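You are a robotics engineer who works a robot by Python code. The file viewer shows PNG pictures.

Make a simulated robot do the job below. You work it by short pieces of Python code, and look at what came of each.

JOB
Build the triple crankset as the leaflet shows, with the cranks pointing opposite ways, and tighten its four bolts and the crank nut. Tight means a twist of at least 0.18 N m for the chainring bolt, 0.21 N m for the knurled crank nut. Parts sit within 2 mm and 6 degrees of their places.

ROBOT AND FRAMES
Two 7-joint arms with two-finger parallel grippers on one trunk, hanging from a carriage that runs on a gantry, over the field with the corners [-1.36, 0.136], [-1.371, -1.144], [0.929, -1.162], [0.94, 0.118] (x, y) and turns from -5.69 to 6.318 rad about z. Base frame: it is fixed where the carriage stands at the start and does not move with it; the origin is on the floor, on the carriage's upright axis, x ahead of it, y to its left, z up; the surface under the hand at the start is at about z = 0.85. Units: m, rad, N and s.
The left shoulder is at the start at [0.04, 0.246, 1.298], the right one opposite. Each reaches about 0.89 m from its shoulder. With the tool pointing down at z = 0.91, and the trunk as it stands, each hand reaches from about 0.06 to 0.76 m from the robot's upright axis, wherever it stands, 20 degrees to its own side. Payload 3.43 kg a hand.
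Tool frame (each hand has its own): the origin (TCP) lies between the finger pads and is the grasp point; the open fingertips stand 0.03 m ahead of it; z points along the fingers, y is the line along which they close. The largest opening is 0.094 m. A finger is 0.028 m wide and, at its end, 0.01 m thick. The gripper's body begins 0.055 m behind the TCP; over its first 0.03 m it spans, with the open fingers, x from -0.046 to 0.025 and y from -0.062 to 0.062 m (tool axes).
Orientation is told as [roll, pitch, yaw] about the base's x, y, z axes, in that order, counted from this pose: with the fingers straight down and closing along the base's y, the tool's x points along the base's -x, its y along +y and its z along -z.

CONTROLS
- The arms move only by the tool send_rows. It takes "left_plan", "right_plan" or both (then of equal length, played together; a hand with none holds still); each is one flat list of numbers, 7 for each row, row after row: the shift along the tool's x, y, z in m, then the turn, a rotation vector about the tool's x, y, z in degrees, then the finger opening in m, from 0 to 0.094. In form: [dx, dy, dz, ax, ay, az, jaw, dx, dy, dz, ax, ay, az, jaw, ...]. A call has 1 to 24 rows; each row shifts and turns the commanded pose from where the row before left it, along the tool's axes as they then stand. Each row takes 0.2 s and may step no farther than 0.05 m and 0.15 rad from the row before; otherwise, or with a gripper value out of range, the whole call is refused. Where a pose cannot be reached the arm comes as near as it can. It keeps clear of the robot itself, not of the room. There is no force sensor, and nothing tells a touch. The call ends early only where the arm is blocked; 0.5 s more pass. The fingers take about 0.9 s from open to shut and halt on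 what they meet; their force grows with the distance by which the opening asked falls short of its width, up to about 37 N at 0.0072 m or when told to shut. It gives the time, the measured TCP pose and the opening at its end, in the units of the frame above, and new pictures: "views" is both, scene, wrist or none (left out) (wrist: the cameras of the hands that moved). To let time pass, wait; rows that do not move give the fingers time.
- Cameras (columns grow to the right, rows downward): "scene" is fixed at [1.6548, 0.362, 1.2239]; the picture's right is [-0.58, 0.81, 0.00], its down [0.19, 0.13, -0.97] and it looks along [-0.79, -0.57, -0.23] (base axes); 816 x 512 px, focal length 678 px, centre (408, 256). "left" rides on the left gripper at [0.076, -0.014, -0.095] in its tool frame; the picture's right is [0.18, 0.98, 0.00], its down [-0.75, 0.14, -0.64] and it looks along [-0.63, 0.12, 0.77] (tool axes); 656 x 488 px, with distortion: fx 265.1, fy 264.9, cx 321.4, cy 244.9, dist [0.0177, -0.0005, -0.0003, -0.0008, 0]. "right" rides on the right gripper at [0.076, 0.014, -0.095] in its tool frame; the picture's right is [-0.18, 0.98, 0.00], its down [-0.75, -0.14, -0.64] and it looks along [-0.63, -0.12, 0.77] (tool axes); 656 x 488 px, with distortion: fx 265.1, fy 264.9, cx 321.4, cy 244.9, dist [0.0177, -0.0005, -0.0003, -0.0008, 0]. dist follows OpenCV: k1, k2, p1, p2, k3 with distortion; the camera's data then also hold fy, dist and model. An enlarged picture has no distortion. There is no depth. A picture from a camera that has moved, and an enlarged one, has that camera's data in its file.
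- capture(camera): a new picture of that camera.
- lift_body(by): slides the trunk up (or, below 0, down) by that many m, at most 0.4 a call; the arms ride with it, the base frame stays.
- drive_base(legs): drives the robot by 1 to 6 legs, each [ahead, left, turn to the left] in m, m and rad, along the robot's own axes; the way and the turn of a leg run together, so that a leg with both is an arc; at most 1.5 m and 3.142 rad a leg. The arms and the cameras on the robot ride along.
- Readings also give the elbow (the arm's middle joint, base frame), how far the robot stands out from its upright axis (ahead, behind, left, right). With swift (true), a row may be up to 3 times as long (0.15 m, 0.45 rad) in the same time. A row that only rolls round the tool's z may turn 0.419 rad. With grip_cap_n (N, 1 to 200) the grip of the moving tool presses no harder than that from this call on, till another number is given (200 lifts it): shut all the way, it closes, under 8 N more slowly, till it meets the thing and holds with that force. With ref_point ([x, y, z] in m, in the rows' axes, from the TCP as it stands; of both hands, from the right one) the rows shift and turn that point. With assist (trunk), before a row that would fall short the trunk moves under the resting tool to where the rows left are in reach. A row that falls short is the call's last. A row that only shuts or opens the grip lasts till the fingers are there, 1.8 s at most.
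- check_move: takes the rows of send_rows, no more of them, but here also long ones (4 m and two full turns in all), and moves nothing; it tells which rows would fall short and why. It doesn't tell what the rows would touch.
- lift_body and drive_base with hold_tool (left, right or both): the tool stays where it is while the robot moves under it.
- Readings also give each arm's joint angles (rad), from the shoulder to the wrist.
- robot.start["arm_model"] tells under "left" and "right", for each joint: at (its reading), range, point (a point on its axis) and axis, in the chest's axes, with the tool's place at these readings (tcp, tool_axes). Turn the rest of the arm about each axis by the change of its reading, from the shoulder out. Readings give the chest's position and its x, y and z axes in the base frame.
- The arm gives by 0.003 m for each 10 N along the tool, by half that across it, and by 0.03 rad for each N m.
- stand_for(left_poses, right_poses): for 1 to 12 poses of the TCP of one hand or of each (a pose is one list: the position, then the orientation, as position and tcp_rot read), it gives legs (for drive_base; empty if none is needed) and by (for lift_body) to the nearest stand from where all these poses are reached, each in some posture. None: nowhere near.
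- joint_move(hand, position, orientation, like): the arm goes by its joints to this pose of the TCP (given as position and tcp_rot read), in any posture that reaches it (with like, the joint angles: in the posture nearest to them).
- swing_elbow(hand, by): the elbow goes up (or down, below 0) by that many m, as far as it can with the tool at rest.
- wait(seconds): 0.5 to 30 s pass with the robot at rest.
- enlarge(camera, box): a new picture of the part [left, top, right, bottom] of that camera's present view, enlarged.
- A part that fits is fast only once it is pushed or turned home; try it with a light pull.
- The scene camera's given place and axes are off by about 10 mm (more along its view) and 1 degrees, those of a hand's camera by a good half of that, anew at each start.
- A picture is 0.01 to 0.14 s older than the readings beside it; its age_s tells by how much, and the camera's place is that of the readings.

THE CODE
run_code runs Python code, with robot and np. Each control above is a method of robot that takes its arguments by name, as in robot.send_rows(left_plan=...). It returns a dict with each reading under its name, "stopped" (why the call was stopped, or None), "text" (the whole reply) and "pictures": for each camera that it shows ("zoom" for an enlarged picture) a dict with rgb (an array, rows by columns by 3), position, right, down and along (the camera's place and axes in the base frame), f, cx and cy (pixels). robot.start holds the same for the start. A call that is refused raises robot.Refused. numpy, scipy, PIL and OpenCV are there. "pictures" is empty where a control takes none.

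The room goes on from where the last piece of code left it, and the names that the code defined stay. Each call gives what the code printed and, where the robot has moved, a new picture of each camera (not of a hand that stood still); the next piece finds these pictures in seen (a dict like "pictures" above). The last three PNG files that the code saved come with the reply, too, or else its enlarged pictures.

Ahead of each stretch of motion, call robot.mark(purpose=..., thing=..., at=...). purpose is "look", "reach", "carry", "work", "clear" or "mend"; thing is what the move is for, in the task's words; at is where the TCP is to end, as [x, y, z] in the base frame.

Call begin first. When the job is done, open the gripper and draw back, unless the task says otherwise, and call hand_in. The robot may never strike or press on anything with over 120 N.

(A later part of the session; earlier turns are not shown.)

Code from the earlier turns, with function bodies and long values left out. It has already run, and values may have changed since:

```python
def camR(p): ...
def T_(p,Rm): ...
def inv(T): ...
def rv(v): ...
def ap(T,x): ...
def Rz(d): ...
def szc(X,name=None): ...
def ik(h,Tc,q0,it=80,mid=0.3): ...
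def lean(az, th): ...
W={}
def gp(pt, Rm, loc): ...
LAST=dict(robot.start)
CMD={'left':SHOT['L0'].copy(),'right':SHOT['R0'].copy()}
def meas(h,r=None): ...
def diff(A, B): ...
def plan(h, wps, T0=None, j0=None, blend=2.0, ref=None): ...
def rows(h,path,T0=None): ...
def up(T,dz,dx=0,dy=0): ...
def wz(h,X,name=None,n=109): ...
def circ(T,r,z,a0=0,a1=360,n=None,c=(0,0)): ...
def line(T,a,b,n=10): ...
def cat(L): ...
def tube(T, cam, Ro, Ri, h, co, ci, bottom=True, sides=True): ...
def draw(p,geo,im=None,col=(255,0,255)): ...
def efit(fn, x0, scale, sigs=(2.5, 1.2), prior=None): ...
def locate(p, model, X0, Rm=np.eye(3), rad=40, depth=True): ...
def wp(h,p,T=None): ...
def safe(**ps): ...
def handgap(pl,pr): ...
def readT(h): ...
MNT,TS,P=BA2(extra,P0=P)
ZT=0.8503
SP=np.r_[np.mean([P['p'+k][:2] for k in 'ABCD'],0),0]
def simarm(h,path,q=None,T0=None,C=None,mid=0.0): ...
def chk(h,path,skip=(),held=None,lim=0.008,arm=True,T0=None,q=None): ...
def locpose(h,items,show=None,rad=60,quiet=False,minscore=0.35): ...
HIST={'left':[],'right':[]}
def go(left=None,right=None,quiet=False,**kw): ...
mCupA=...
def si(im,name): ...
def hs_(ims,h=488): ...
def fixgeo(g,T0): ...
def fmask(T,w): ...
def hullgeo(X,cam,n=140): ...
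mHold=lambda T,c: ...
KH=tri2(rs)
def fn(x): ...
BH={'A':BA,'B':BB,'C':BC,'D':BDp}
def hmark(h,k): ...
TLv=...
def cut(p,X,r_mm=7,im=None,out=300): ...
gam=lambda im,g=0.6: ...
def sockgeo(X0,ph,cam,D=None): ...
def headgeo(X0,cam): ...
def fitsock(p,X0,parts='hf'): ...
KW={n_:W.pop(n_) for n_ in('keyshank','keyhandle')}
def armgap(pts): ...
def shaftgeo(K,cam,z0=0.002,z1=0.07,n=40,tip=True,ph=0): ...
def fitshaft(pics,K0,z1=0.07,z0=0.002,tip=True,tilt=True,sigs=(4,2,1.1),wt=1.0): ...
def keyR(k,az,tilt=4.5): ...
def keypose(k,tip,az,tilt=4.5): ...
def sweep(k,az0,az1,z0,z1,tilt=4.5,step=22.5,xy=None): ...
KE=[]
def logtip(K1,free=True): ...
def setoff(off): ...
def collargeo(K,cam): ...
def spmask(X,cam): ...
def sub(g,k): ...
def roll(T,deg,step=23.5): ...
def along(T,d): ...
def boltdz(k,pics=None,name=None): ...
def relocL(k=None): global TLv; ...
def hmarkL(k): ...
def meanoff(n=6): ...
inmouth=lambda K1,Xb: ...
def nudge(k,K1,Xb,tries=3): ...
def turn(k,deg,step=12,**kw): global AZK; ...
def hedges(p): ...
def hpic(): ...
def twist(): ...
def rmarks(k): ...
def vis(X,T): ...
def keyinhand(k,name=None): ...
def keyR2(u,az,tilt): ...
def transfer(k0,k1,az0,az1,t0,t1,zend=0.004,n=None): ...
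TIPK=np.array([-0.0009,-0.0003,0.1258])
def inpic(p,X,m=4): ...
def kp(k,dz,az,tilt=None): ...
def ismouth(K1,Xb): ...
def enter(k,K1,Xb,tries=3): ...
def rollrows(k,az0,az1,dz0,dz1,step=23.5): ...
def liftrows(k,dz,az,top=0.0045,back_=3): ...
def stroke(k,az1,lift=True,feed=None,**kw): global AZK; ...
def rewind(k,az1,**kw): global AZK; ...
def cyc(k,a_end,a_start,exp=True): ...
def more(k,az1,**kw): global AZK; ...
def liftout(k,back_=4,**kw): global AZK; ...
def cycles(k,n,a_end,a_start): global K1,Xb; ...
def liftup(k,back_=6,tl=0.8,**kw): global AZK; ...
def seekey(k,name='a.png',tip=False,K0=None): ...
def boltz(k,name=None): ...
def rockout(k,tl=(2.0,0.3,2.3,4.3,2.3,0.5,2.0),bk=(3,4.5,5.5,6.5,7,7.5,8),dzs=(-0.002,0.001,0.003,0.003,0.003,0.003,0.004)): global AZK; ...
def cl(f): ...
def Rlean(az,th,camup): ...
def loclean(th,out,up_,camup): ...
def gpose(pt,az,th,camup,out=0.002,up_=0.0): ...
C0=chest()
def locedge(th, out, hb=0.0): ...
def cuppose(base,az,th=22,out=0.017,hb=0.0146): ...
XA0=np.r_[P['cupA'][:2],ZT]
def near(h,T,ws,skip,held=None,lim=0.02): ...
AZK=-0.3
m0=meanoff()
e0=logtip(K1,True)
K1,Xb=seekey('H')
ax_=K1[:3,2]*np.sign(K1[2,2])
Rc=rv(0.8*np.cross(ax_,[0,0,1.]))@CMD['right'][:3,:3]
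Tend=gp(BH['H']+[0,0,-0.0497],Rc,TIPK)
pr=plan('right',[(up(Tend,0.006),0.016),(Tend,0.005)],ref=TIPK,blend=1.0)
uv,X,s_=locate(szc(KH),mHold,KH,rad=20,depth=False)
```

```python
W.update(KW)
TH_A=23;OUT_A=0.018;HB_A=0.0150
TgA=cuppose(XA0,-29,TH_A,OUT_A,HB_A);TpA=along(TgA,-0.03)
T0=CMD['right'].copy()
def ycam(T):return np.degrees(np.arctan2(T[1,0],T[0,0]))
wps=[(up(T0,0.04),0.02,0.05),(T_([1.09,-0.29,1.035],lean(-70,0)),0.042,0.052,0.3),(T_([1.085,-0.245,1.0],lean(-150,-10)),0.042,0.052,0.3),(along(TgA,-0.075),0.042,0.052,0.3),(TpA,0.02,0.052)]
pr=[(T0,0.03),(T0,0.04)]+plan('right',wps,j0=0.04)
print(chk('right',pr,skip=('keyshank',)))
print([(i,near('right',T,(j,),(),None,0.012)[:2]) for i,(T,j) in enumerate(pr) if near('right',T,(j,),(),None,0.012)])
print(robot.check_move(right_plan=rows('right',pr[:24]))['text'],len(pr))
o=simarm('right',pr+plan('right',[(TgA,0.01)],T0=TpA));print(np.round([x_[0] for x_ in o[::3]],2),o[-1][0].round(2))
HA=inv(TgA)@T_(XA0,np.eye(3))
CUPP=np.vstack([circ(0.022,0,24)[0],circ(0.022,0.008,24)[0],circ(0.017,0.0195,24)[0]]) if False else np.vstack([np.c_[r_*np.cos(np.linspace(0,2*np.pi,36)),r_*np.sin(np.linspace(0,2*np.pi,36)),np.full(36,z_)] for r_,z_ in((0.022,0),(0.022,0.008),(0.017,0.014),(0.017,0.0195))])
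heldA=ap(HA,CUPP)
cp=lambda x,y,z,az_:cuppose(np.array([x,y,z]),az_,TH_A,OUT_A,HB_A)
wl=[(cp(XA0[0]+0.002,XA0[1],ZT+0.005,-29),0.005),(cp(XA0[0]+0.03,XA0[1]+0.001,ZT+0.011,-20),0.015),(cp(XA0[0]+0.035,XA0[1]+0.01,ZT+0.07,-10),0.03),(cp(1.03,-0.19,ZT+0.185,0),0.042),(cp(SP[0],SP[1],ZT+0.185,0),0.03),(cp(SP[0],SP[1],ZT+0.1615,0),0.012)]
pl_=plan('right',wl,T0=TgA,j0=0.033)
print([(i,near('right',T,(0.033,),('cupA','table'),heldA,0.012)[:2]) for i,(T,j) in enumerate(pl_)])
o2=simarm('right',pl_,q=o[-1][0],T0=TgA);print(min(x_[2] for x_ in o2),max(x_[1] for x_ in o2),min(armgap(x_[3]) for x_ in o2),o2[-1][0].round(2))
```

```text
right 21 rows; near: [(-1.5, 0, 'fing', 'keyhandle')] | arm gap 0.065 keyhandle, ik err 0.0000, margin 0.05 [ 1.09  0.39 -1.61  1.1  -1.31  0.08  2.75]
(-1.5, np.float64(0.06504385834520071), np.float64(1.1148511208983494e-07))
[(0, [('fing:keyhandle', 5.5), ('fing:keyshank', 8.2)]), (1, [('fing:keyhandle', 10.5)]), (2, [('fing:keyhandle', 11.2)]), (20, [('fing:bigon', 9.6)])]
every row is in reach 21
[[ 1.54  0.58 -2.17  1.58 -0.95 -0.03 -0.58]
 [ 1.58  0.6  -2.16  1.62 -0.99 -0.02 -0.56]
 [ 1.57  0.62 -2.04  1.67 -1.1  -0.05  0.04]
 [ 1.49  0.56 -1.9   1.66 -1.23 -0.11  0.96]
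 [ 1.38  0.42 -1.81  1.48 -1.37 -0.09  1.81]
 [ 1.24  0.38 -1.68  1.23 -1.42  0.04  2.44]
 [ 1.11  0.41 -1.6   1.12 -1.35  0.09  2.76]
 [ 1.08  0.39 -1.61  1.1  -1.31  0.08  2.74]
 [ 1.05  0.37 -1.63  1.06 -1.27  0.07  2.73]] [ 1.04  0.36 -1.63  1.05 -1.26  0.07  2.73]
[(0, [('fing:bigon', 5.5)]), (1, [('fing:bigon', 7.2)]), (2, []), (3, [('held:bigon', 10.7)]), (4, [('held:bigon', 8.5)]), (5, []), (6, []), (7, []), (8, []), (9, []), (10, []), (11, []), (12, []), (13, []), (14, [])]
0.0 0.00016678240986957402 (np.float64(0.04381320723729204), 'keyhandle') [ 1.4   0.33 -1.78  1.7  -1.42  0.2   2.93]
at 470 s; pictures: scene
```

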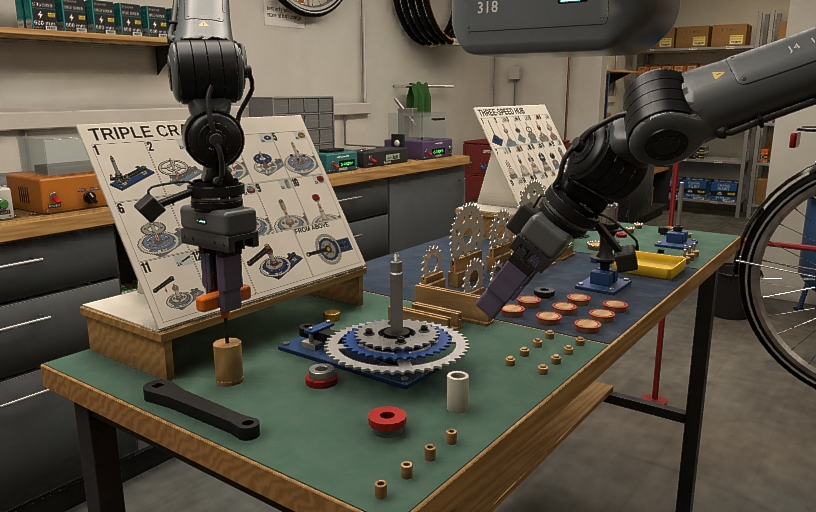

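```python
for az_ in (0,10,20,35,45,60,90):
    out=[]
    for z_ in (0.185,0.16,0.0593):
        T=cp(SP[0],SP[1],ZT+z_,az_);q_,e_,m_=ik('right',inv(C0)@T,o2[-1][0],it=80,mid=0.3);out.append('m%.2f e%.4f %s'%(m_,e_,np.round(q_,1)))
    print(az_,out,near('right',T,(0.042,0.033),('cupA','table')),round(handgap([(TLv,0.07)],[(T,0.04)]),3))
```

```text
0 ['m0.00 e0.0047 [ 1.6  0.3 -2.   1.8 -1.2  0.4  3. ]', 'm0.00 e0.0001 [ 1.6  0.3 -2.   1.7 -1.2  0.3  3. ]', 'm0.18 e0.0000 [ 1.3  0.2 -2.   1.5 -1.2  0.2  2.8]'] [('fing:headA', 3.9), ('fing:headB', 4.3), ('fing:boltA', 6.2), ('fing:boltB', 6.3)] 0.089
10 ['m0.10 e0.0000 [ 1.7  0.2 -2.1  1.8 -1.2  0.4  2.9]', 'm0.13 e0.0000 [ 1.6  0.2 -2.1  1.7 -1.2  0.4  2.9]', 'm0.26 e0.0000 [ 1.3  0.2 -2.   1.5 -1.2  0.2  2.7]'] [('fing:headA', 1.0), ('fing:boltA', 6.2), ('body:spindle', 7.1), ('fing:smallon', 7.6)] 0.081
20 ['m0.24 e0.0000 [ 1.7  0.1 -2.1  1.7 -1.2  0.4  2.8]', 'm0.26 e0.0000 [ 1.7  0.1 -2.1  1.7 -1.2  0.4  2.7]', 'm0.25 e0.0000 [ 1.4  0.1 -2.1  1.4 -1.2  0.2  2.6]'] [('fing:headA', 1.0), ('fing:boltA', 6.2), ('body:spindle', 7.1), ('fing:smallon', 7.6)] 0.07
35 ['m0.29 e0.0000 [ 1.8  0.  -2.2  1.7 -1.2  0.4  2.6]', 'm0.28 e0.0000 [ 1.7  0.  -2.2  1.7 -1.2  0.4  2.5]', 'm0.24 e0.0000 [ 1.4  0.  -2.2  1.4 -1.2  0.2  2.4]'] [('fing:headA', 5.0), ('body:spindle', 7.1), ('fing:smallon', 7.6), ('fing:boltA', 8.0)] 0.059
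45 ['m0.28 e0.0000 [ 1.8 -0.  -2.2  1.8 -1.2  0.4  2.4]', 'm0.27 e0.0000 [ 1.7 -0.  -2.2  1.7 -1.2  0.4  2.4]', 'm0.23 e0.0000 [ 1.4 -0.  -2.2  1.4 -1.2  0.2  2.3]'] [('body:spindle', 7.1), ('fing:headC', 7.4), ('fing:headA', 7.6), ('fing:smallon', 7.6)] 0.056
60 ['m0.27 e0.0000 [ 1.8 -0.1 -2.2  1.8 -1.2  0.4  2.3]', 'm0.26 e0.0000 [ 1.7 -0.1 -2.2  1.7 -1.2  0.3  2.2]', 'm0.21 e0.0001 [ 1.4 -0.1 -2.2  1.5 -1.3  0.1  2.1]'] [('fing:headC', 3.3), ('fing:boltC', 6.4), ('body:spindle', 7.1), ('fing:smallon', 7.6)] 0.054
90 ['m0.22 e0.0001 [ 1.8 -0.2 -2.2  1.9 -1.2  0.2  1.9]', 'm0.22 e0.0001 [ 1.8 -0.2 -2.2  1.8 -1.2  0.2  1.9]', 'm0.17 e0.0001 [ 1.4 -0.2 -2.3  1.6 -1.3 -0.   1.8]'] [('fing:headB', 3.9), ('fing:headC', 4.3), ('fing:boltB', 6.2), ('fing:boltC', 6.3)] 0.032
at 470 s; pictures: none, as the robot has not moved
```

```python
robot.mark(purpose='clear',thing='hex key, left in its holder',at=list(map(float,pr[4][0][:3,3])))
go(right=pr[:5],quiet=True)
robot.mark(purpose='reach',thing='first bearing cup',at=list(map(float,TgA[:3,3])))
go(right=pr[5:],swift=True,grip_cap_n=18)
ms=[m for m in rmarks(None) if m[0]!='cupA' and vis(m[1],readT('right'))];print([m[0] for m in ms])
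Tt,obs=locpose('right',ms,'a.png',rad=40)
relocL()
for nm,p_ in (('scene',szc(P['cupA'])),):
    uv,X,s_=locate(p_,mCupA,P['cupA'],rad=20,depth=False);print(nm,((X-P['cupA'])*1000).round(2),round(s_,2))
```

```text
right pos [ 1.0628 -0.2432  0.9193] read-cmd [ 0.63  0.68  1.39  0.09  0.22 -1.04] w 0.0518 q [ 1.18  0.39 -1.8   1.14 -1.2   0.21  2.84] elb [ 0.956 -0.449  1.308]
['bA', 'bB', 'bD', 'cupB', 'sleeve']
  cupB [-2.1 -0.1 -0.4] 0.34;Traceback (most recent call last):
  File "code285", line 6, in <module>
    Tt,obs=locpose('right',ms,'a.png',rad=40)
           ~~~~~~~^^^^^^^^^^^^^^^^^^^^^^^^^^^
  File "code68", line 13, in locpose
    while e.max()>0.45 and len(obs)>3:
          ~~~~~^^
ValueError: zero-size array to reduction operation maximum which has no identity
at 476 s; pictures: scene, right, 2322_zoom.png
```

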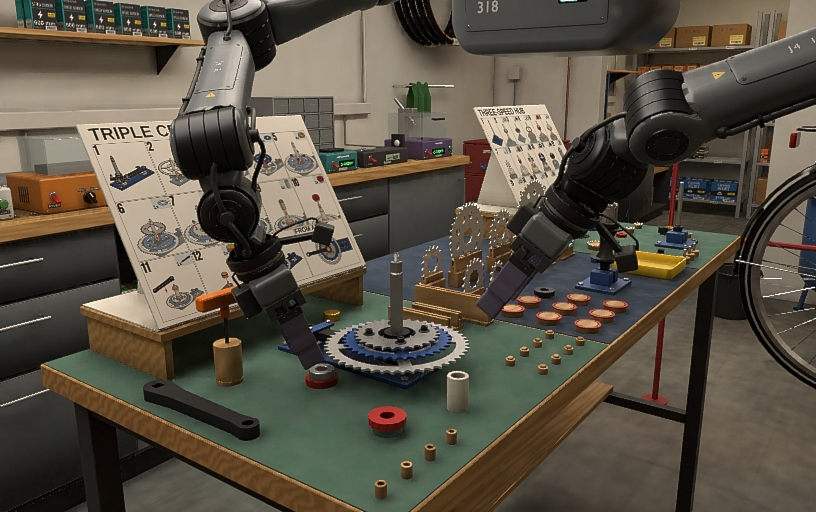

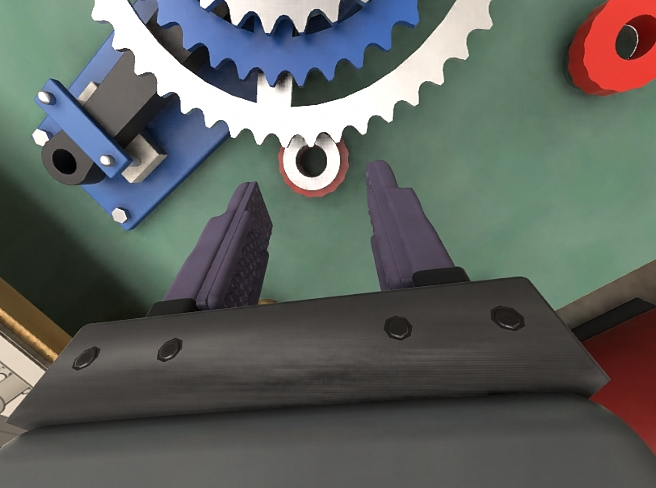

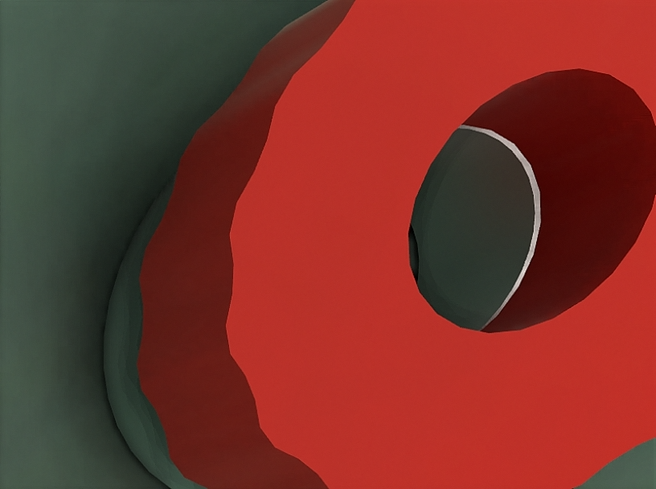

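```python
Tg=T_(0.7*readT('right')[:3,3]+0.3*CMD['right'][:3,3],meas('right')[:3,:3])
p_=wp('right',wz('right',P['cupA']),Tg);uv,X,s_=locate(p_,mCupA,P['cupA'],rad=40,depth=False);print(((X-P['cupA'])*1000).round(2),round(s_,2))
i1=draw(p_,mCupA(T_(X,np.eye(3)),p_['position']))
ps=szc(P['cupA']+[0.008,0,0.008]);uv,X2,s_=locate(ps,mCupA,P['cupA'],rad=20,depth=False);print(((X2-P['cupA'])*1000).round(2),round(s_,2))
i2=draw(ps,mCupA(T_(X2,np.eye(3)),ps['position']))
si(hs_([i1,i2]),'a.png')
```

```text
[-1.63  0.24 -0.37] 0.55
[ 0.04 -0.14  0.21] 0.72
at 476 s; pictures: a.png
```

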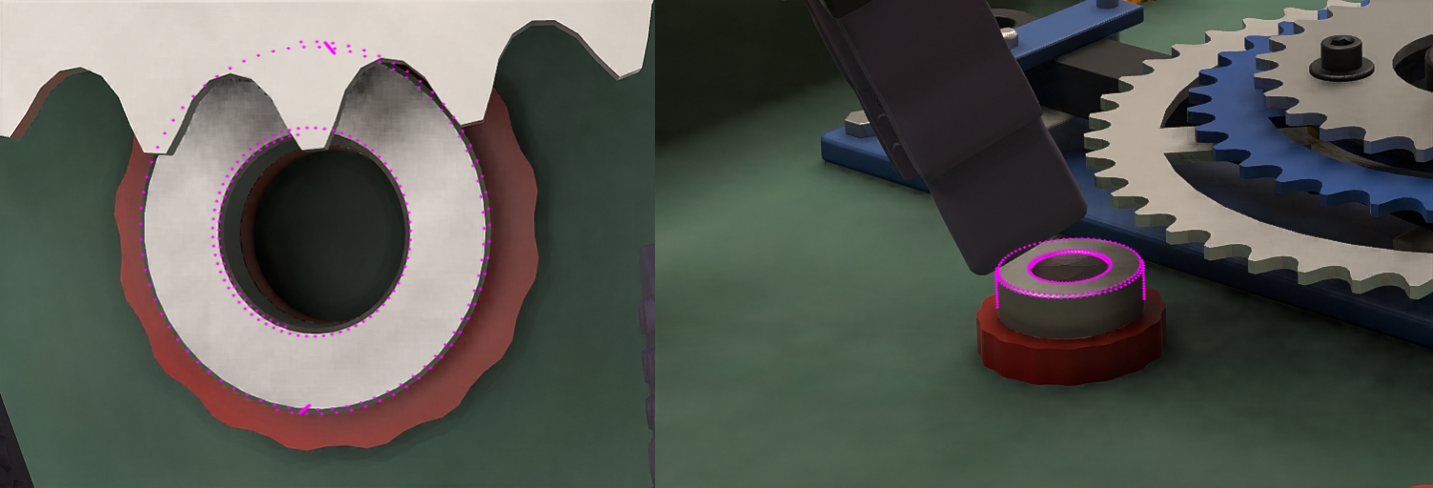

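```python
def fingeo(T,w,cam,zmin=0.006):
    c=ap(inv(T),cam);sg=np.sign(c[1]);y0,y1=sg*w/2,sg*(w/2+0.010);r_=0.0025
    pts=[]
    for x_ in (-1,1):
        for y_,sy in ((y0,-sg),(y1,sg)):
            for a_ in np.radians((0,30,60,90)):
                pts.append([x_*(0.014-r_+r_*np.sin(a_)),y_-sy*0.0005,0.03-r_+r_*np.cos(a_)])
            pts.append([x_*0.014,y_-sy*0.0005,-0.01])
    g=hullgeo(ap(T,np.array(pts)),cam,160);return sub(g,ap(inv(T),g[0])[:,2]>zmin)
Tq=up(Tg,0.00037,0.00163,-0.00024);w_=LAST['right_width']
pf=szc(ap(Tq,[0,0,0.02]));g=fingeo(Tq,w_,pf['position']);m_=fixgeo(g,Tq);Rc_=camR(pf)
x_,s_=efit(lambda x:[(pf,m_(T_(Tq[:3,3]+Rc_[:,:2]@x,Tq[:3,:3])))],np.zeros(2),[3e-4,3e-4],sigs=(5,2.5,1.2));print((Rc_[:,:2]@x_*1000).round(2),s_)
im=draw(pf,m_(Tq),col=(0,255,255));im=draw(pf,m_(T_(Tq[:3,3]+Rc_[:,:2]@x_,Tq[:3,:3])),im)
si(gam(cut(pf,ap(Tq,[0,0,0.02]),35,im=im,out=900)[0],0.6),'a.png');print(diff(CMD['right'],Tq),diff(readT('right'),Tq))
```

```text
[ 0.32 -0.6   0.36] 0.7518086305505448
[ 2.07  0.24  1.34  0.08  0.25 -1.  ] [ 1.44 -0.44 -0.05 -0.01  0.04  0.04]
at 476 s; pictures: a.png
```

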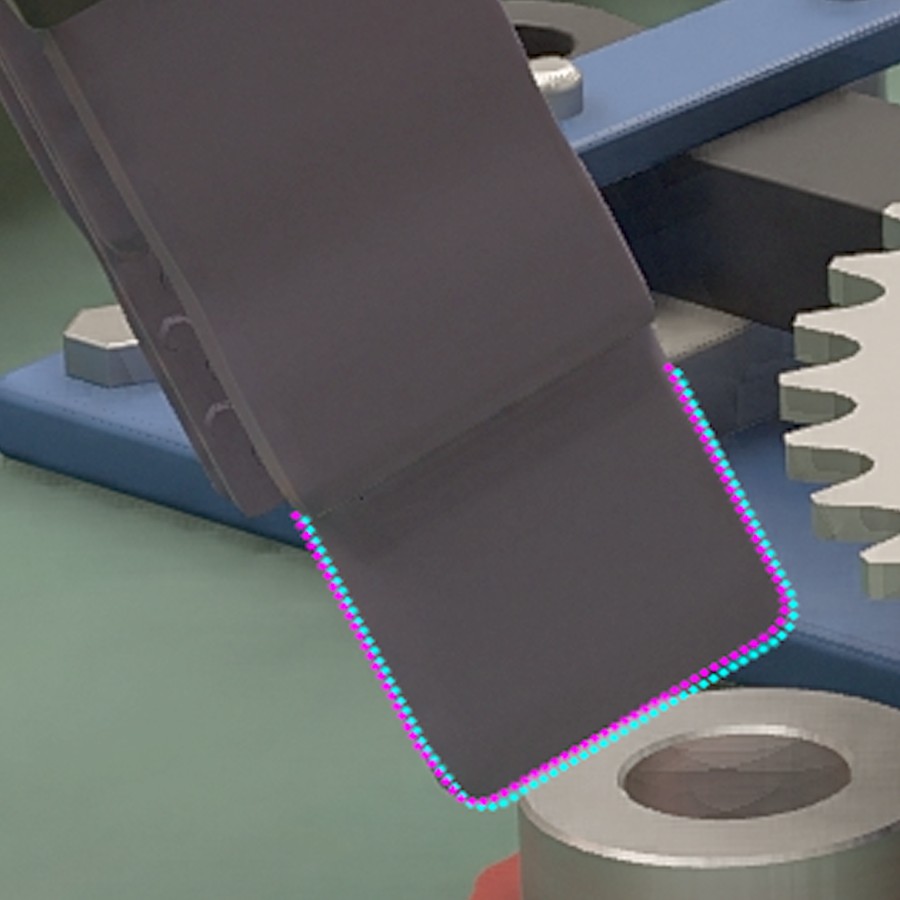

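```python
Tq=up(Tq,0.00036,0.00015,-0.0003);HIST['right'][-1]['true']=Tq.copy()
CMD['right']=T_(0.65*Tq[:3,3]+0.35*CMD['right'][:3,3],Tq[:3,:3])
def seefing(h,T=None,name='a.png',extra=None):
    T=T_(0.7*readT(h)[:3,3]+0.3*CMD[h][:3,3]+[0.0008,0,0.0002],meas(h)[:3,:3]) if T is None else T;w_=LAST[h+'_width']
    pf=szc(ap(T,[0,0,0.02]));g=fingeo(T,w_,pf['position']);m_=fixgeo(g,T);Rc_=camR(pf)
    x_,s_=efit(lambda x:[(pf,m_(T_(T[:3,3]+Rc_[:,:2]@x,T[:3,:3])))],np.zeros(2),[3e-4,3e-4],sigs=(6,3,1.2));T1=T_(T[:3,3]+Rc_[:,:2]@x_,T[:3,:3])
    im=draw(pf,m_(T1));print('finger fit',(Rc_[:,:2]@x_*1000).round(2),round(s_,2),'true-cmd',diff(CMD[h],T1))
    si(gam(cut(pf,ap(T,[0,0,0.02]),40,im=im,out=800)[0],0.6),name);return T1
go(right=plan('right',[(along(TgA,-0.008),0.014,0.048),(TgA,0.006,0.046)],blend=1.0))
Tg=T_(0.7*readT('right')[:3,3]+0.3*CMD['right'][:3,3],meas('right')[:3,:3])
p_=wp('right',wz('right',P['cupA']),Tg);uv,X,s_=locate(p_,mCupA,P['cupA'],rad=40,depth=False);print(((X-P['cupA'])*1000).round(2),round(s_,2))
Tq=seefing('right',T_(Tg[:3,3]-(X-P['cupA']),Tg[:3,:3]))
```

```text
right pos [ 1.053  -0.2377  0.8916] read-cmd [ 0.1   1.    0.34  0.08 -0.26  0.12] w 0.0463 q [ 1.13  0.36 -1.82  1.1  -1.15  0.18  2.81] elb [ 0.953 -0.438  1.295]
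[-0.78 -0.14 -0.13] 0.42
finger fit [ 0.33 -0.27 -0.47] 0.7 true-cmd [ 1.19  0.57 -0.1   0.09 -0.27  0.15]
at 477 s; pictures: scene, right, a.png
```

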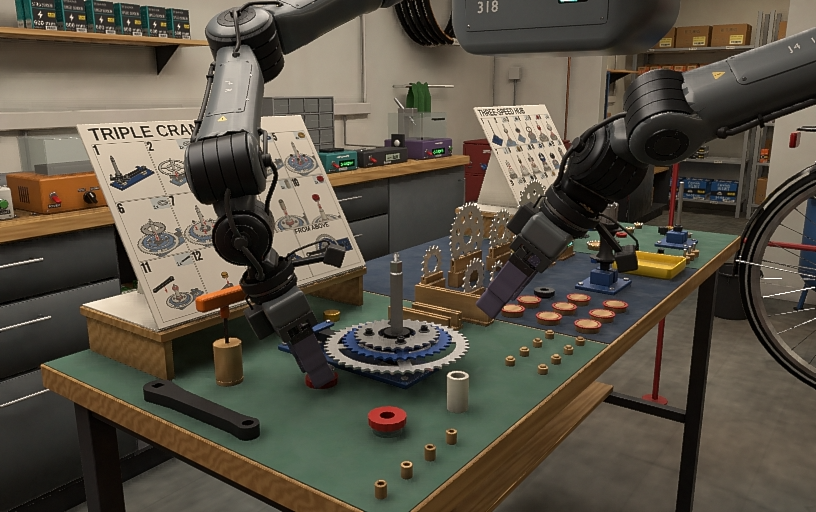

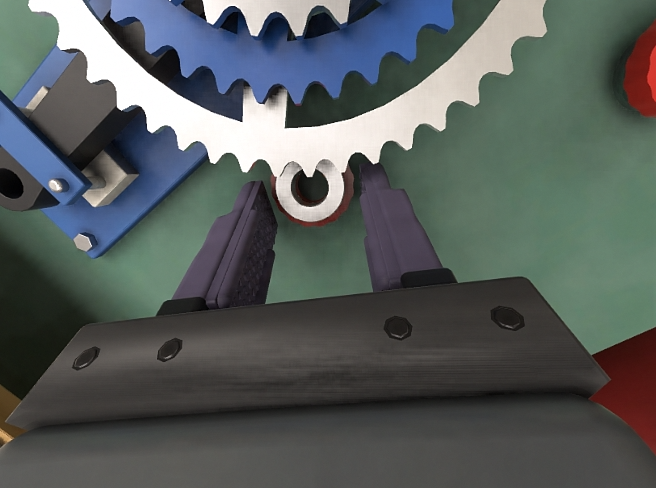

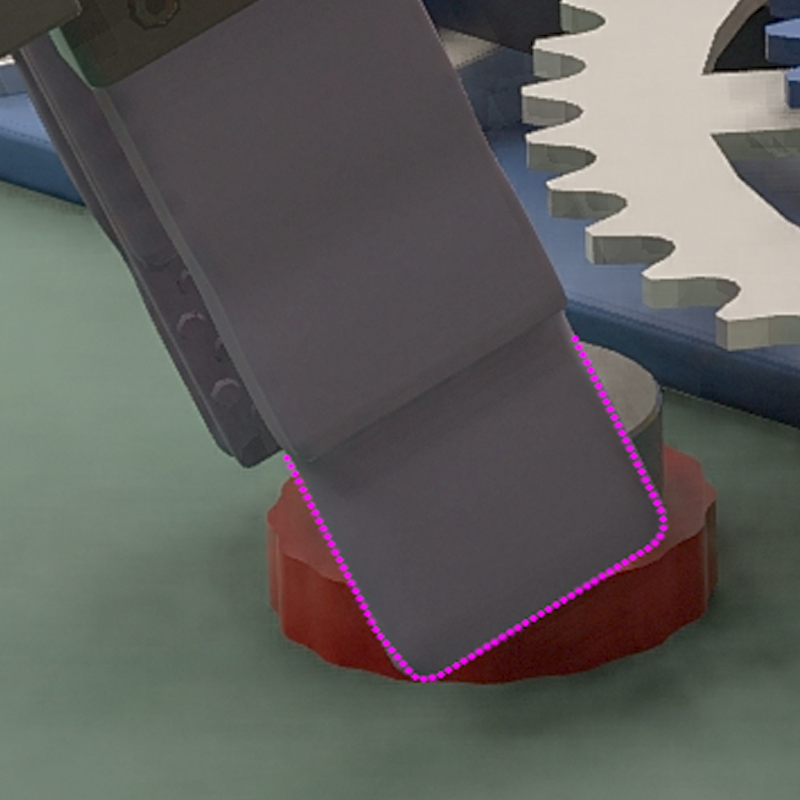

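```python
HIST['right'][-1]['true']=Tq.copy();TA_true=Tq.copy()
go(right=[(CMD['right'],0.0)],grip_cap_n=18)
Tq=seefing('right')
def cupfit(h,T,X0,model,name=None,Rm=np.eye(3),mask=True):
    p_=wp(h,wz(h,X0),T);fm=fmask(T,LAST[h+'_width']);g=model(T_(X0,Rm),p_['position'])
    if mask:g=sub(g,fm(g[0],p_['position']))
    m_=fixgeo(g,T_(X0,Rm));uv,X,s_=locate(p_,m_,X0,Rm,rad=40,depth=False)
    return X,s_,draw(p_,m_(T_(X,Rm)))
X,s_,im=cupfit('right',Tq,P['cupA'],mCupA);print(((X-P['cupA'])*1000).round(2),s_);si(im,'b.png')
```

```text
right pos [ 1.0532 -0.2379  0.8918] read-cmd [ 0.52  0.9   0.64  0.08 -0.29  0.06] w 0.0328 q [ 1.13  0.36 -1.82  1.1  -1.15  0.18  2.81] elb [ 0.953 -0.438  1.295]
finger fit [ 0.12  0.01 -0.44] 0.72 true-cmd [ 1.29  0.64  0.21  0.09 -0.27  0.03]
[0.97 0.46 0.08] 0.38026550051907554
at 479 s; pictures: scene, right, a.png, b.png
```

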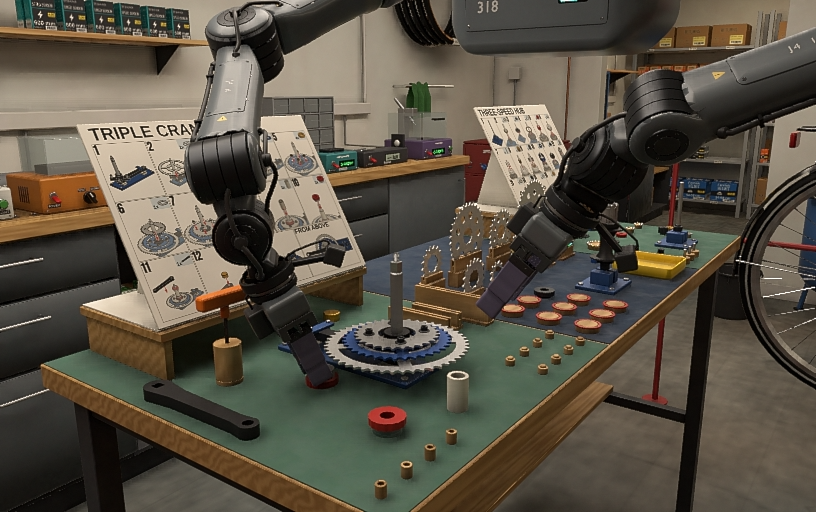

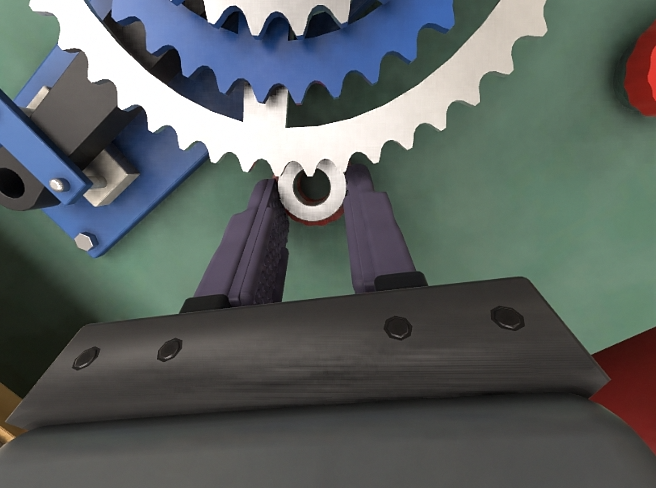

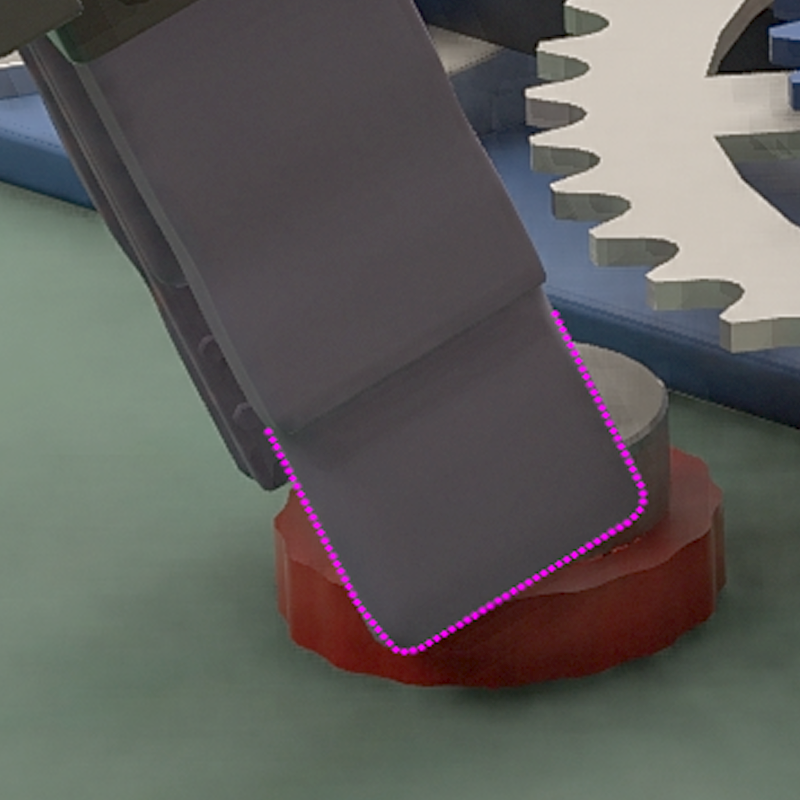

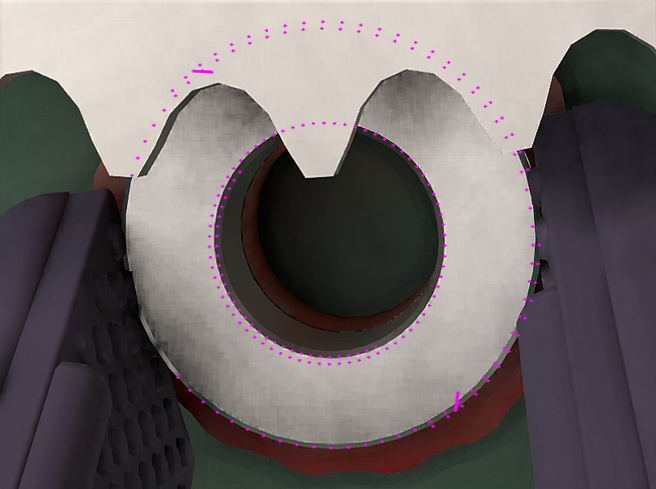

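```python
XA0=np.r_[X[:2],ZT];HA=inv(Tq)@T_(XA0,np.eye(3));print((HA[:3,3]*1000).round(2))
CMD['right']=T_(0.7*Tq[:3,3]+0.3*CMD['right'][:3,3],CMD['right'][:3,:3])
heldA=ap(HA,CUPP);W.pop('cupA')
def cpA(x,y,z,az_):return T_([x,y,z],Rz(az_+29))@inv(HA)
wl=[(cpA(XA0[0]+0.002,XA0[1],ZT+0.005,-29),0.005),(cpA(XA0[0]+0.03,XA0[1]+0.002,ZT+0.011,-20),0.015),(cpA(XA0[0]+0.034,XA0[1]+0.008,ZT+0.032,-14),0.02)]
pl_=plan('right',wl)
print([(i,near('right',T,(0.033,),('table',),heldA,0.012)[:2]) for i,(T,j) in enumerate(pl_)],chk('right',pl_,skip=('table',),held=heldA))
robot.mark(purpose='carry',thing='first bearing cup onto the spindle',at=list(map(float,cpA(SP[0],SP[1],ZT+0.0593,45)[:3,3])))
go(right=pl_)
mCupT=lambda T,c:tube(T,c,0.017,0.009,0.01,0.0005,0.0005,bottom=False,sides=False)
Tm=CMD['right'];Kc=Tm@HA@T_([0,0,0.0198],np.eye(3))
X,s_,im=cupfit('right',Tm,Kc[:3,3],mCupT,Rm=Kc[:3,:3]);print('in hand shift',((X-Kc[:3,3])*1000).round(2),s_)
ps=szc(Kc[:3,3]);si(hs_([im,gam(cut(ps,Kc[:3,3],40,out=488)[0],0.6)]),'b.png')
```

```text
[-0.06 -0.46 44.08]
right 7 rows; near: [(5.9, 0, 'fing', 'bigon')] | arm gap 0.044 keyhandle, ik err 0.0000, margin 0.20 [ 1.24  0.18 -1.93  0.89 -1.26  0.33  2.54]
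[(0, [('fing:bigon', 6.0)]), (1, [('fing:bigon', 7.0)]), (2, [('fing:bigon', 11.3)]), (3, []), (4, []), (5, [('held:bigon', 10.1)]), (6, [('held:bigon', 9.5)])] (5.9, np.float64(0.043985309895815394), np.float64(2.1092409182009812e-07))
right pos [ 1.0882 -0.2249  0.9219] read-cmd [-1.04  0.5  -0.56 -0.01 -0.1   0.11] w 0.0328 q [ 1.23  0.18 -1.92  0.89 -1.26  0.31  2.54] elb [ 0.977 -0.381  1.314]
in hand shift [-0.2   0.14 -0.08] 0.5206756655822566
at 480 s; pictures: scene, right, b.png
```

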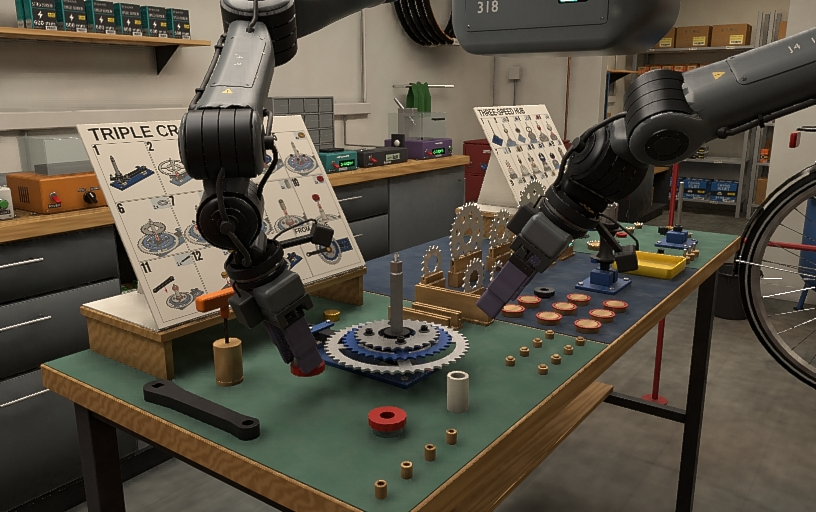

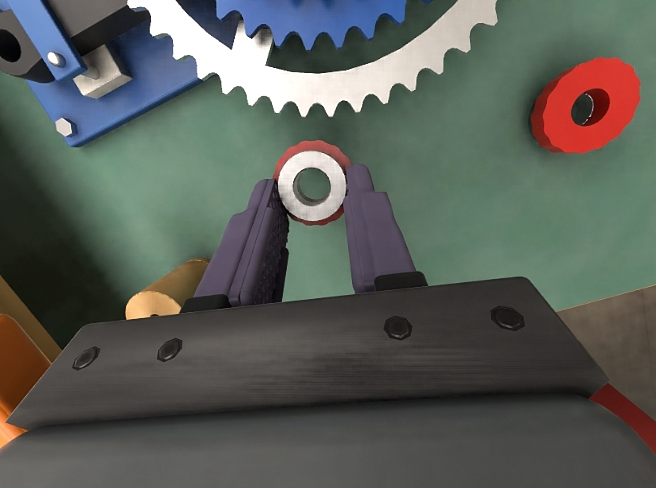

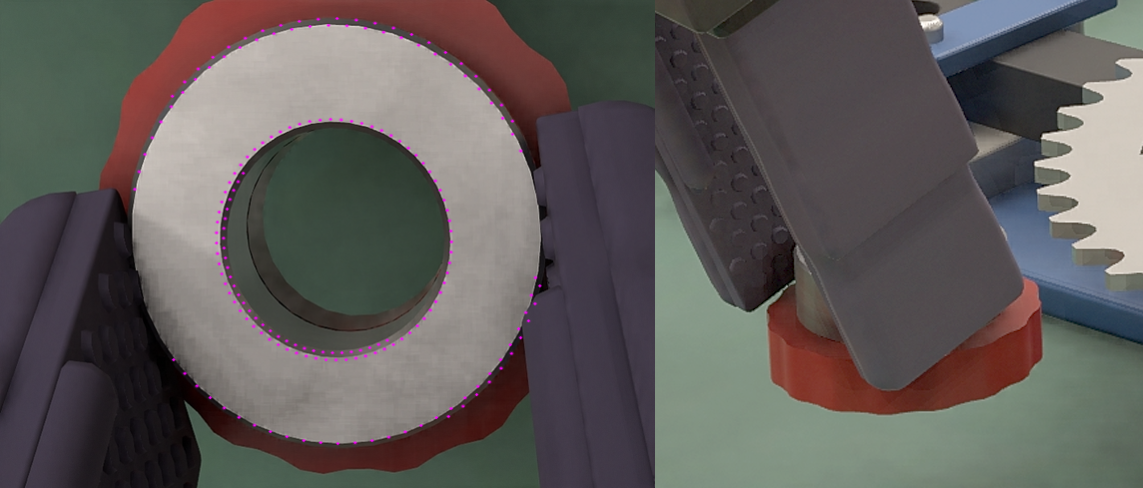

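```python
HA[:3,3]+=Tm[:3,:3].T@(X-Kc[:3,3]);heldA=ap(HA,CUPP)
wl=[(cpA(1.068,-0.213,ZT+0.075,-5),0.04),(cpA(1.015,-0.185,ZT+0.183,25),0.042),(cpA(SP[0],SP[1],ZT+0.185,45),0.03),(cpA(SP[0],SP[1],ZT+0.163,45),0.012)]
pl_=plan('right',wl)
print([(i,near('right',T,(0.033,),('table',),heldA,0.012)[:2]) for i,(T,j) in enumerate(pl_)]);r_=chk('right',pl_,skip=('table',),held=heldA);print(handgap([(TLv,0.07)],pl_))
assert r_[0]>3 and r_[1]>0.03 and safe(right=pl_)
go(right=pl_)
def seecup(h,H,name='a.png'):
    T=T_(0.7*readT(h)[:3,3]+0.3*CMD[h][:3,3]+[0.0008,0,0.0002],meas(h)[:3,:3]);K=T@H
    ims=[gam(cut(p_,K[:3,3]+[0,0,0.005],32,out=600)[0],0.7) for p_ in (szc(K[:3,3]),wp('left',wz('left',K[:3,3]),TLv),wp(h,wz(h,K[:3,3]+[0,0,0.01]),T))]
    si(np.hstack(ims),name);return T,K
relocL();T,K=seecup('right',HA)
```

```text
[(0, [('held:bigon', 7.8)]), (1, []), (2, []), (3, []), (4, []), (5, []), (6, []), (7, []), (8, []), (9, []), (10, []), (11, [])]
right 12 rows; near: [(7.8, 0, 'held', 'bigon')] | arm gap 0.097 keyhandle, ik err 0.0000, margin 0.00 [ 1.54  0.07 -1.98  1.66 -1.44  0.22  2.34]
0.08164931948621108
right pos [ 0.9631 -0.1555  1.0534] read-cmd [-1.65 -0.34 -0.89  0.   -0.06 -0.01] w 0.0328 q [ 1.67  0.01 -2.13  1.7  -1.27  0.33  2.4 ] elb [ 0.999 -0.326  1.455]
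at 483 s; pictures: scene, right, a.png
```

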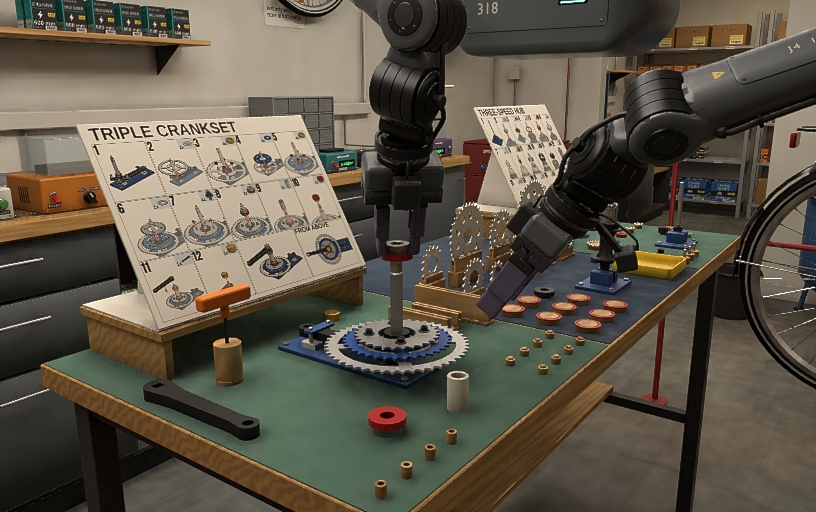

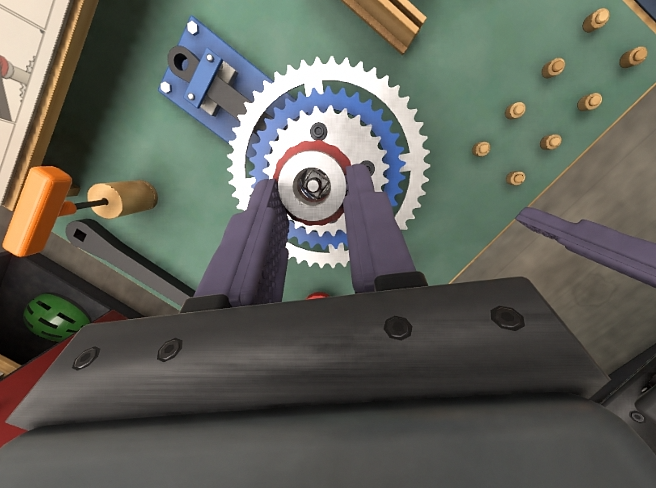

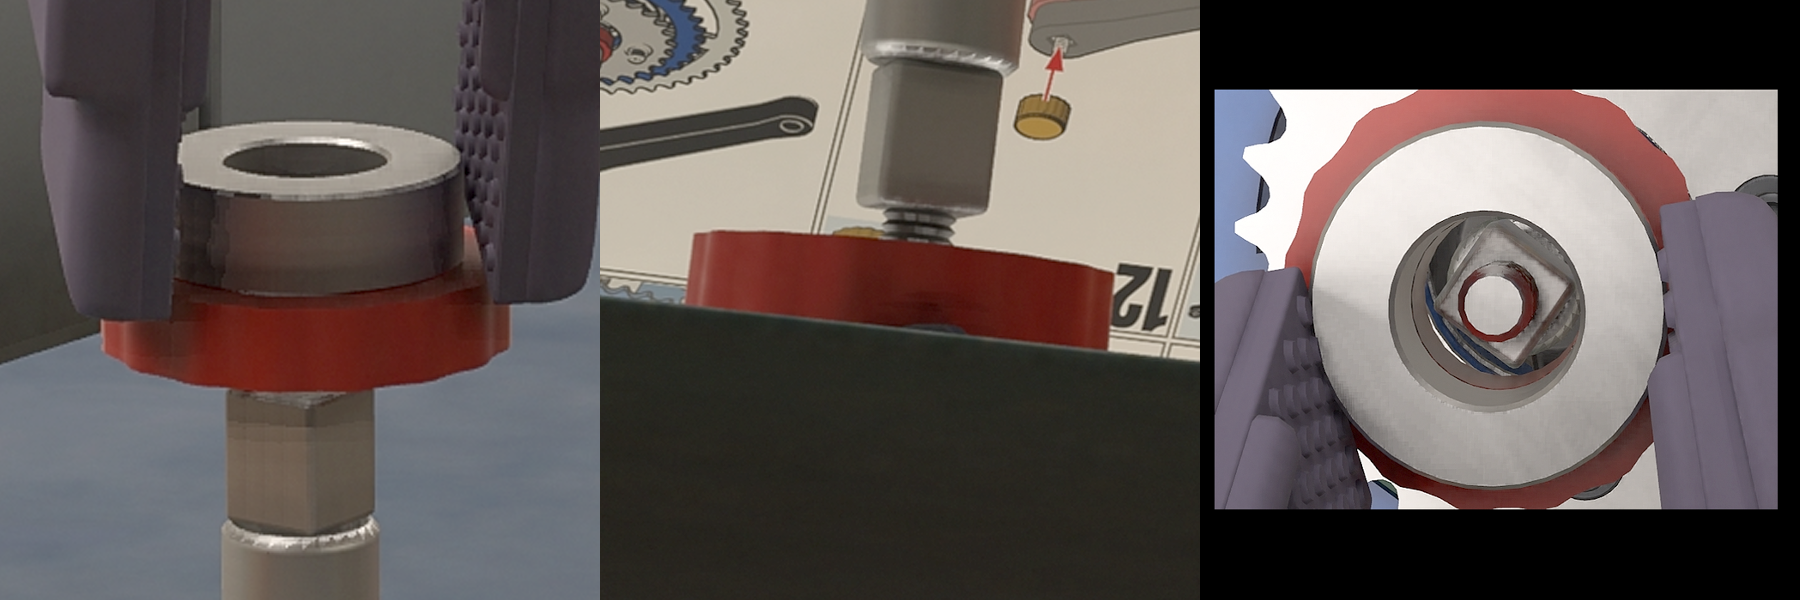

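```python
def cylsides(T,cam,R_,z0,z1,n=14):
    c=ap(inv(T),cam);d_=np.hypot(c[0],c[1]);az=np.arctan2(c[1],c[0]);L_=[]
    for s_ in (-1,1):
        a_=az+s_*np.arccos(min(1,R_/d_));d=R_*np.array([np.cos(a_),np.sin(a_),0]);L_.append(line(T,d+[0,0,z0],d+[0,0,z1],n))
    return cat(L_)
def spindleoff(p,z0=0.125,z1=0.139):
    T0_=T_([SP[0],SP[1],ZT],np.eye(3));g=cylsides(T0_,p['position'],0.0084,z0,z1);m_=fixgeo(g,T0_);d=T0_[:3,3]-p['position'];u=np.cross(d,[0,0,1.]);u/=np.linalg.norm(u)
    x_,s_=efit(lambda x:[(p,m_(T_(T0_[:3,3]+u*x[0],np.eye(3))))],np.zeros(1),[3e-4],sigs=(4,2,1.2));return u*x_[0],s_
ps=szc(K[:3,3]);pL=wp('left',wz('left',K[:3,3]-[0,0,0.012]),TLv)
print('spindle in scene',spindleoff(ps),'left',spindleoff(pL))
pR=wp('right',wz('right',K[:3,3]+[0,0,0.01]),T)
XT=np.r_[SP[:2],ZT+0.1695]
for r_ in (0.0026,0.0028,0.003):
    uv,X,s_=locate(pR,lambda T,c:circ(T,r_,0),XT,rad=30,depth=False);print(r_,((X-XT)*1000).round(2),s_)
def cupAgeo(K,cam,view):
    Kt=K@T_([0,0,0.0198],np.eye(3));c=ap(inv(K),cam);az=np.degrees(np.arctan2(c[1],c[0]))
    if view=='top':return cat([circ(Kt,0.0165,0),circ(Kt,0.009,-0.0005),circ(K,0.009,0.0005,az+110,az+250)])
    return cat([circ(Kt,0.0165,0,az-60,az+60),circ(Kt,0.0165,0,az+120,az+240),circ(Kt,0.0093,0),circ(K,0.017,0.008,az-55,az+55),circ(K,0.0217,0.0002,az-75,az+75)])
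def fitheld(K,views,prior=0.002):
    gs=[(p,fixgeo(g,K)) for p,g in views];mk=lambda x:T_(K[:3,3]+x[:3],rv([x[3],x[4],0])@K[:3,:3])
    x,sc_=efit(lambda x:[(p,m_(mk(x))) for p,m_ in gs],np.zeros(5),[2e-4,2e-4,2e-4,0.005,0.005],sigs=(5,2.5,1.2),prior=lambda x:prior*(x[3]**2+x[4]**2)/0.02**2)
    K1=mk(x);return K1,sc_/len(gs),[draw(p,m_(K1)) for p,m_ in gs]
uv,X,s_=locate(pR,lambda T,c:circ(T,0.0028,0),XT,rad=30,depth=False)
T1=T_(T[:3,3]-(X-XT),T[:3,:3]);pR=wp('right',pR,T1);K=T1@HA
K1,s_,ims=fitheld(K,[(ps,cupAgeo(K,ps['position'],'side')),(pR,cupAgeo(K,pR['position'],'top'))])
print('cup base - spindle',((K1[:3,3]-[SP[0],SP[1],ZT])*1000).round(2),'axis',np.degrees(K1[:2,2]).round(2),s_,'| by hand',((K[:3,3]-[SP[0],SP[1],ZT])*1000).round(2),np.degrees(K[:2,2]).round(2))
si(hs_(ims),'a.png')
```

```text
spindle in scene (array([ 0.0001, -0.0001, -0.    ]), np.float64(0.5144312502884746)) left (array([ 0.0003,  0.0001, -0.    ]), np.float64(0.9062465247689253))
0.0026 [0.01 0.03 0.01] 0.4434182617460703
0.0028 [ 0.26 -0.43  0.02] 0.7537563397247047
0.003 [ 0.32 -0.42  0.04] 0.9865200384470791
cup base - spindle [ -1.53   0.33 163.23] axis [ 1.52 -0.16] 0.680414569936191 | by hand [ -0.6    0.24 162.54] [-0.04 -0.04]
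at 483 s; pictures: a.png
```

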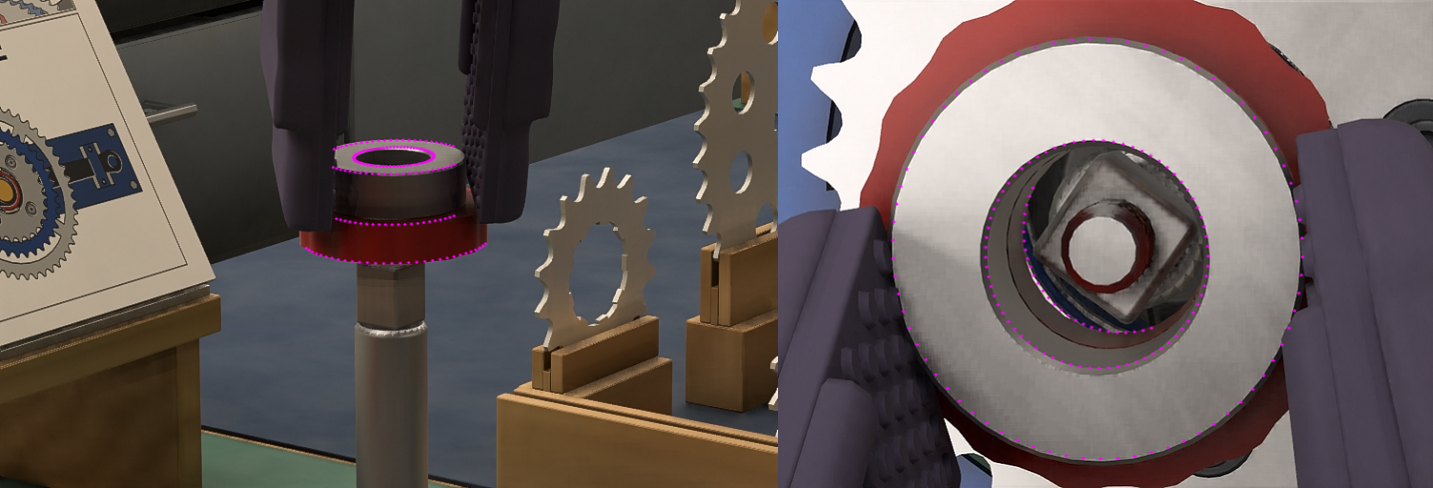

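```python
HA=inv(T1)@K1;print(diff(CMD['right'],T1));HIST['right'][-1]['true']=T1.copy()
CMD['right']=T_(0.7*T1[:3,3]+0.3*CMD['right'][:3,3],T1[:3,:3])
ax_=K1[:3,2];RA=rv(np.cross(ax_,[0,0,1.]))@K1[:3,:3]
cA=lambda z,dx=0,dy=0:T_([SP[0]+dx,SP[1]+dy,ZT+z],RA)@inv(HA)
go(right=[(cA(0.1615),0.0),(cA(0.159),0.0),(cA(0.1555),0.0)])
def seeA(name='a.png'):
    T=T_(0.7*readT('right')[:3,3]+0.3*CMD['right'][:3,3]+[0.0008,0,0.0002],meas('right')[:3,:3]);K=T@HA
    pR=wp('right',wz('right',K[:3,3]+[0,0,0.01]),T);uv,X,s_=locate(pR,lambda T,c:circ(T,0.003,0),XT,rad=30,depth=False)
    T1=T_(T[:3,3]-(X-XT),T[:3,:3]);pR=wp('right',pR,T1);K=T1@HA;ps=szc(K[:3,3])
    K1,s2,ims=fitheld(K,[(ps,cupAgeo(K,ps['position'],'side')),(pR,cupAgeo(K,pR['position'],'top'))])
    print('cup base - spindle',((K1[:3,3]-[SP[0],SP[1],ZT])*1000).round(2),'axis',np.degrees(K1[:2,2]).round(2),round(s_,2),round(s2,2),'| by hand',((K[:3,3]-[SP[0],SP[1],ZT])*1000).round(2),'true-cmd',diff(CMD['right'],T1))
    si(hs_(ims),name);return T1,K1
T1,K1=seeA()
```

```text
[-0.61  0.19 -0.45  0.04 -0.04 -0.09]
right pos [ 0.9642 -0.1565  1.0464] read-cmd [-0.9  -1.33  0.01  0.15 -0.05  0.01] w 0.0328 q [ 1.66  0.01 -2.13  1.71 -1.26  0.29  2.42] elb [ 0.997 -0.325  1.45 ]
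cup base - spindle [ -0.98  -0.99 156.05] axis [ 0.1  -0.29] 0.97 0.72 | by hand [ -0.98  -0.88 155.32] true-cmd [-0.93 -1.   -0.16  0.17  0.08  0.01]
at 484 s; pictures: scene, right, a.png
```

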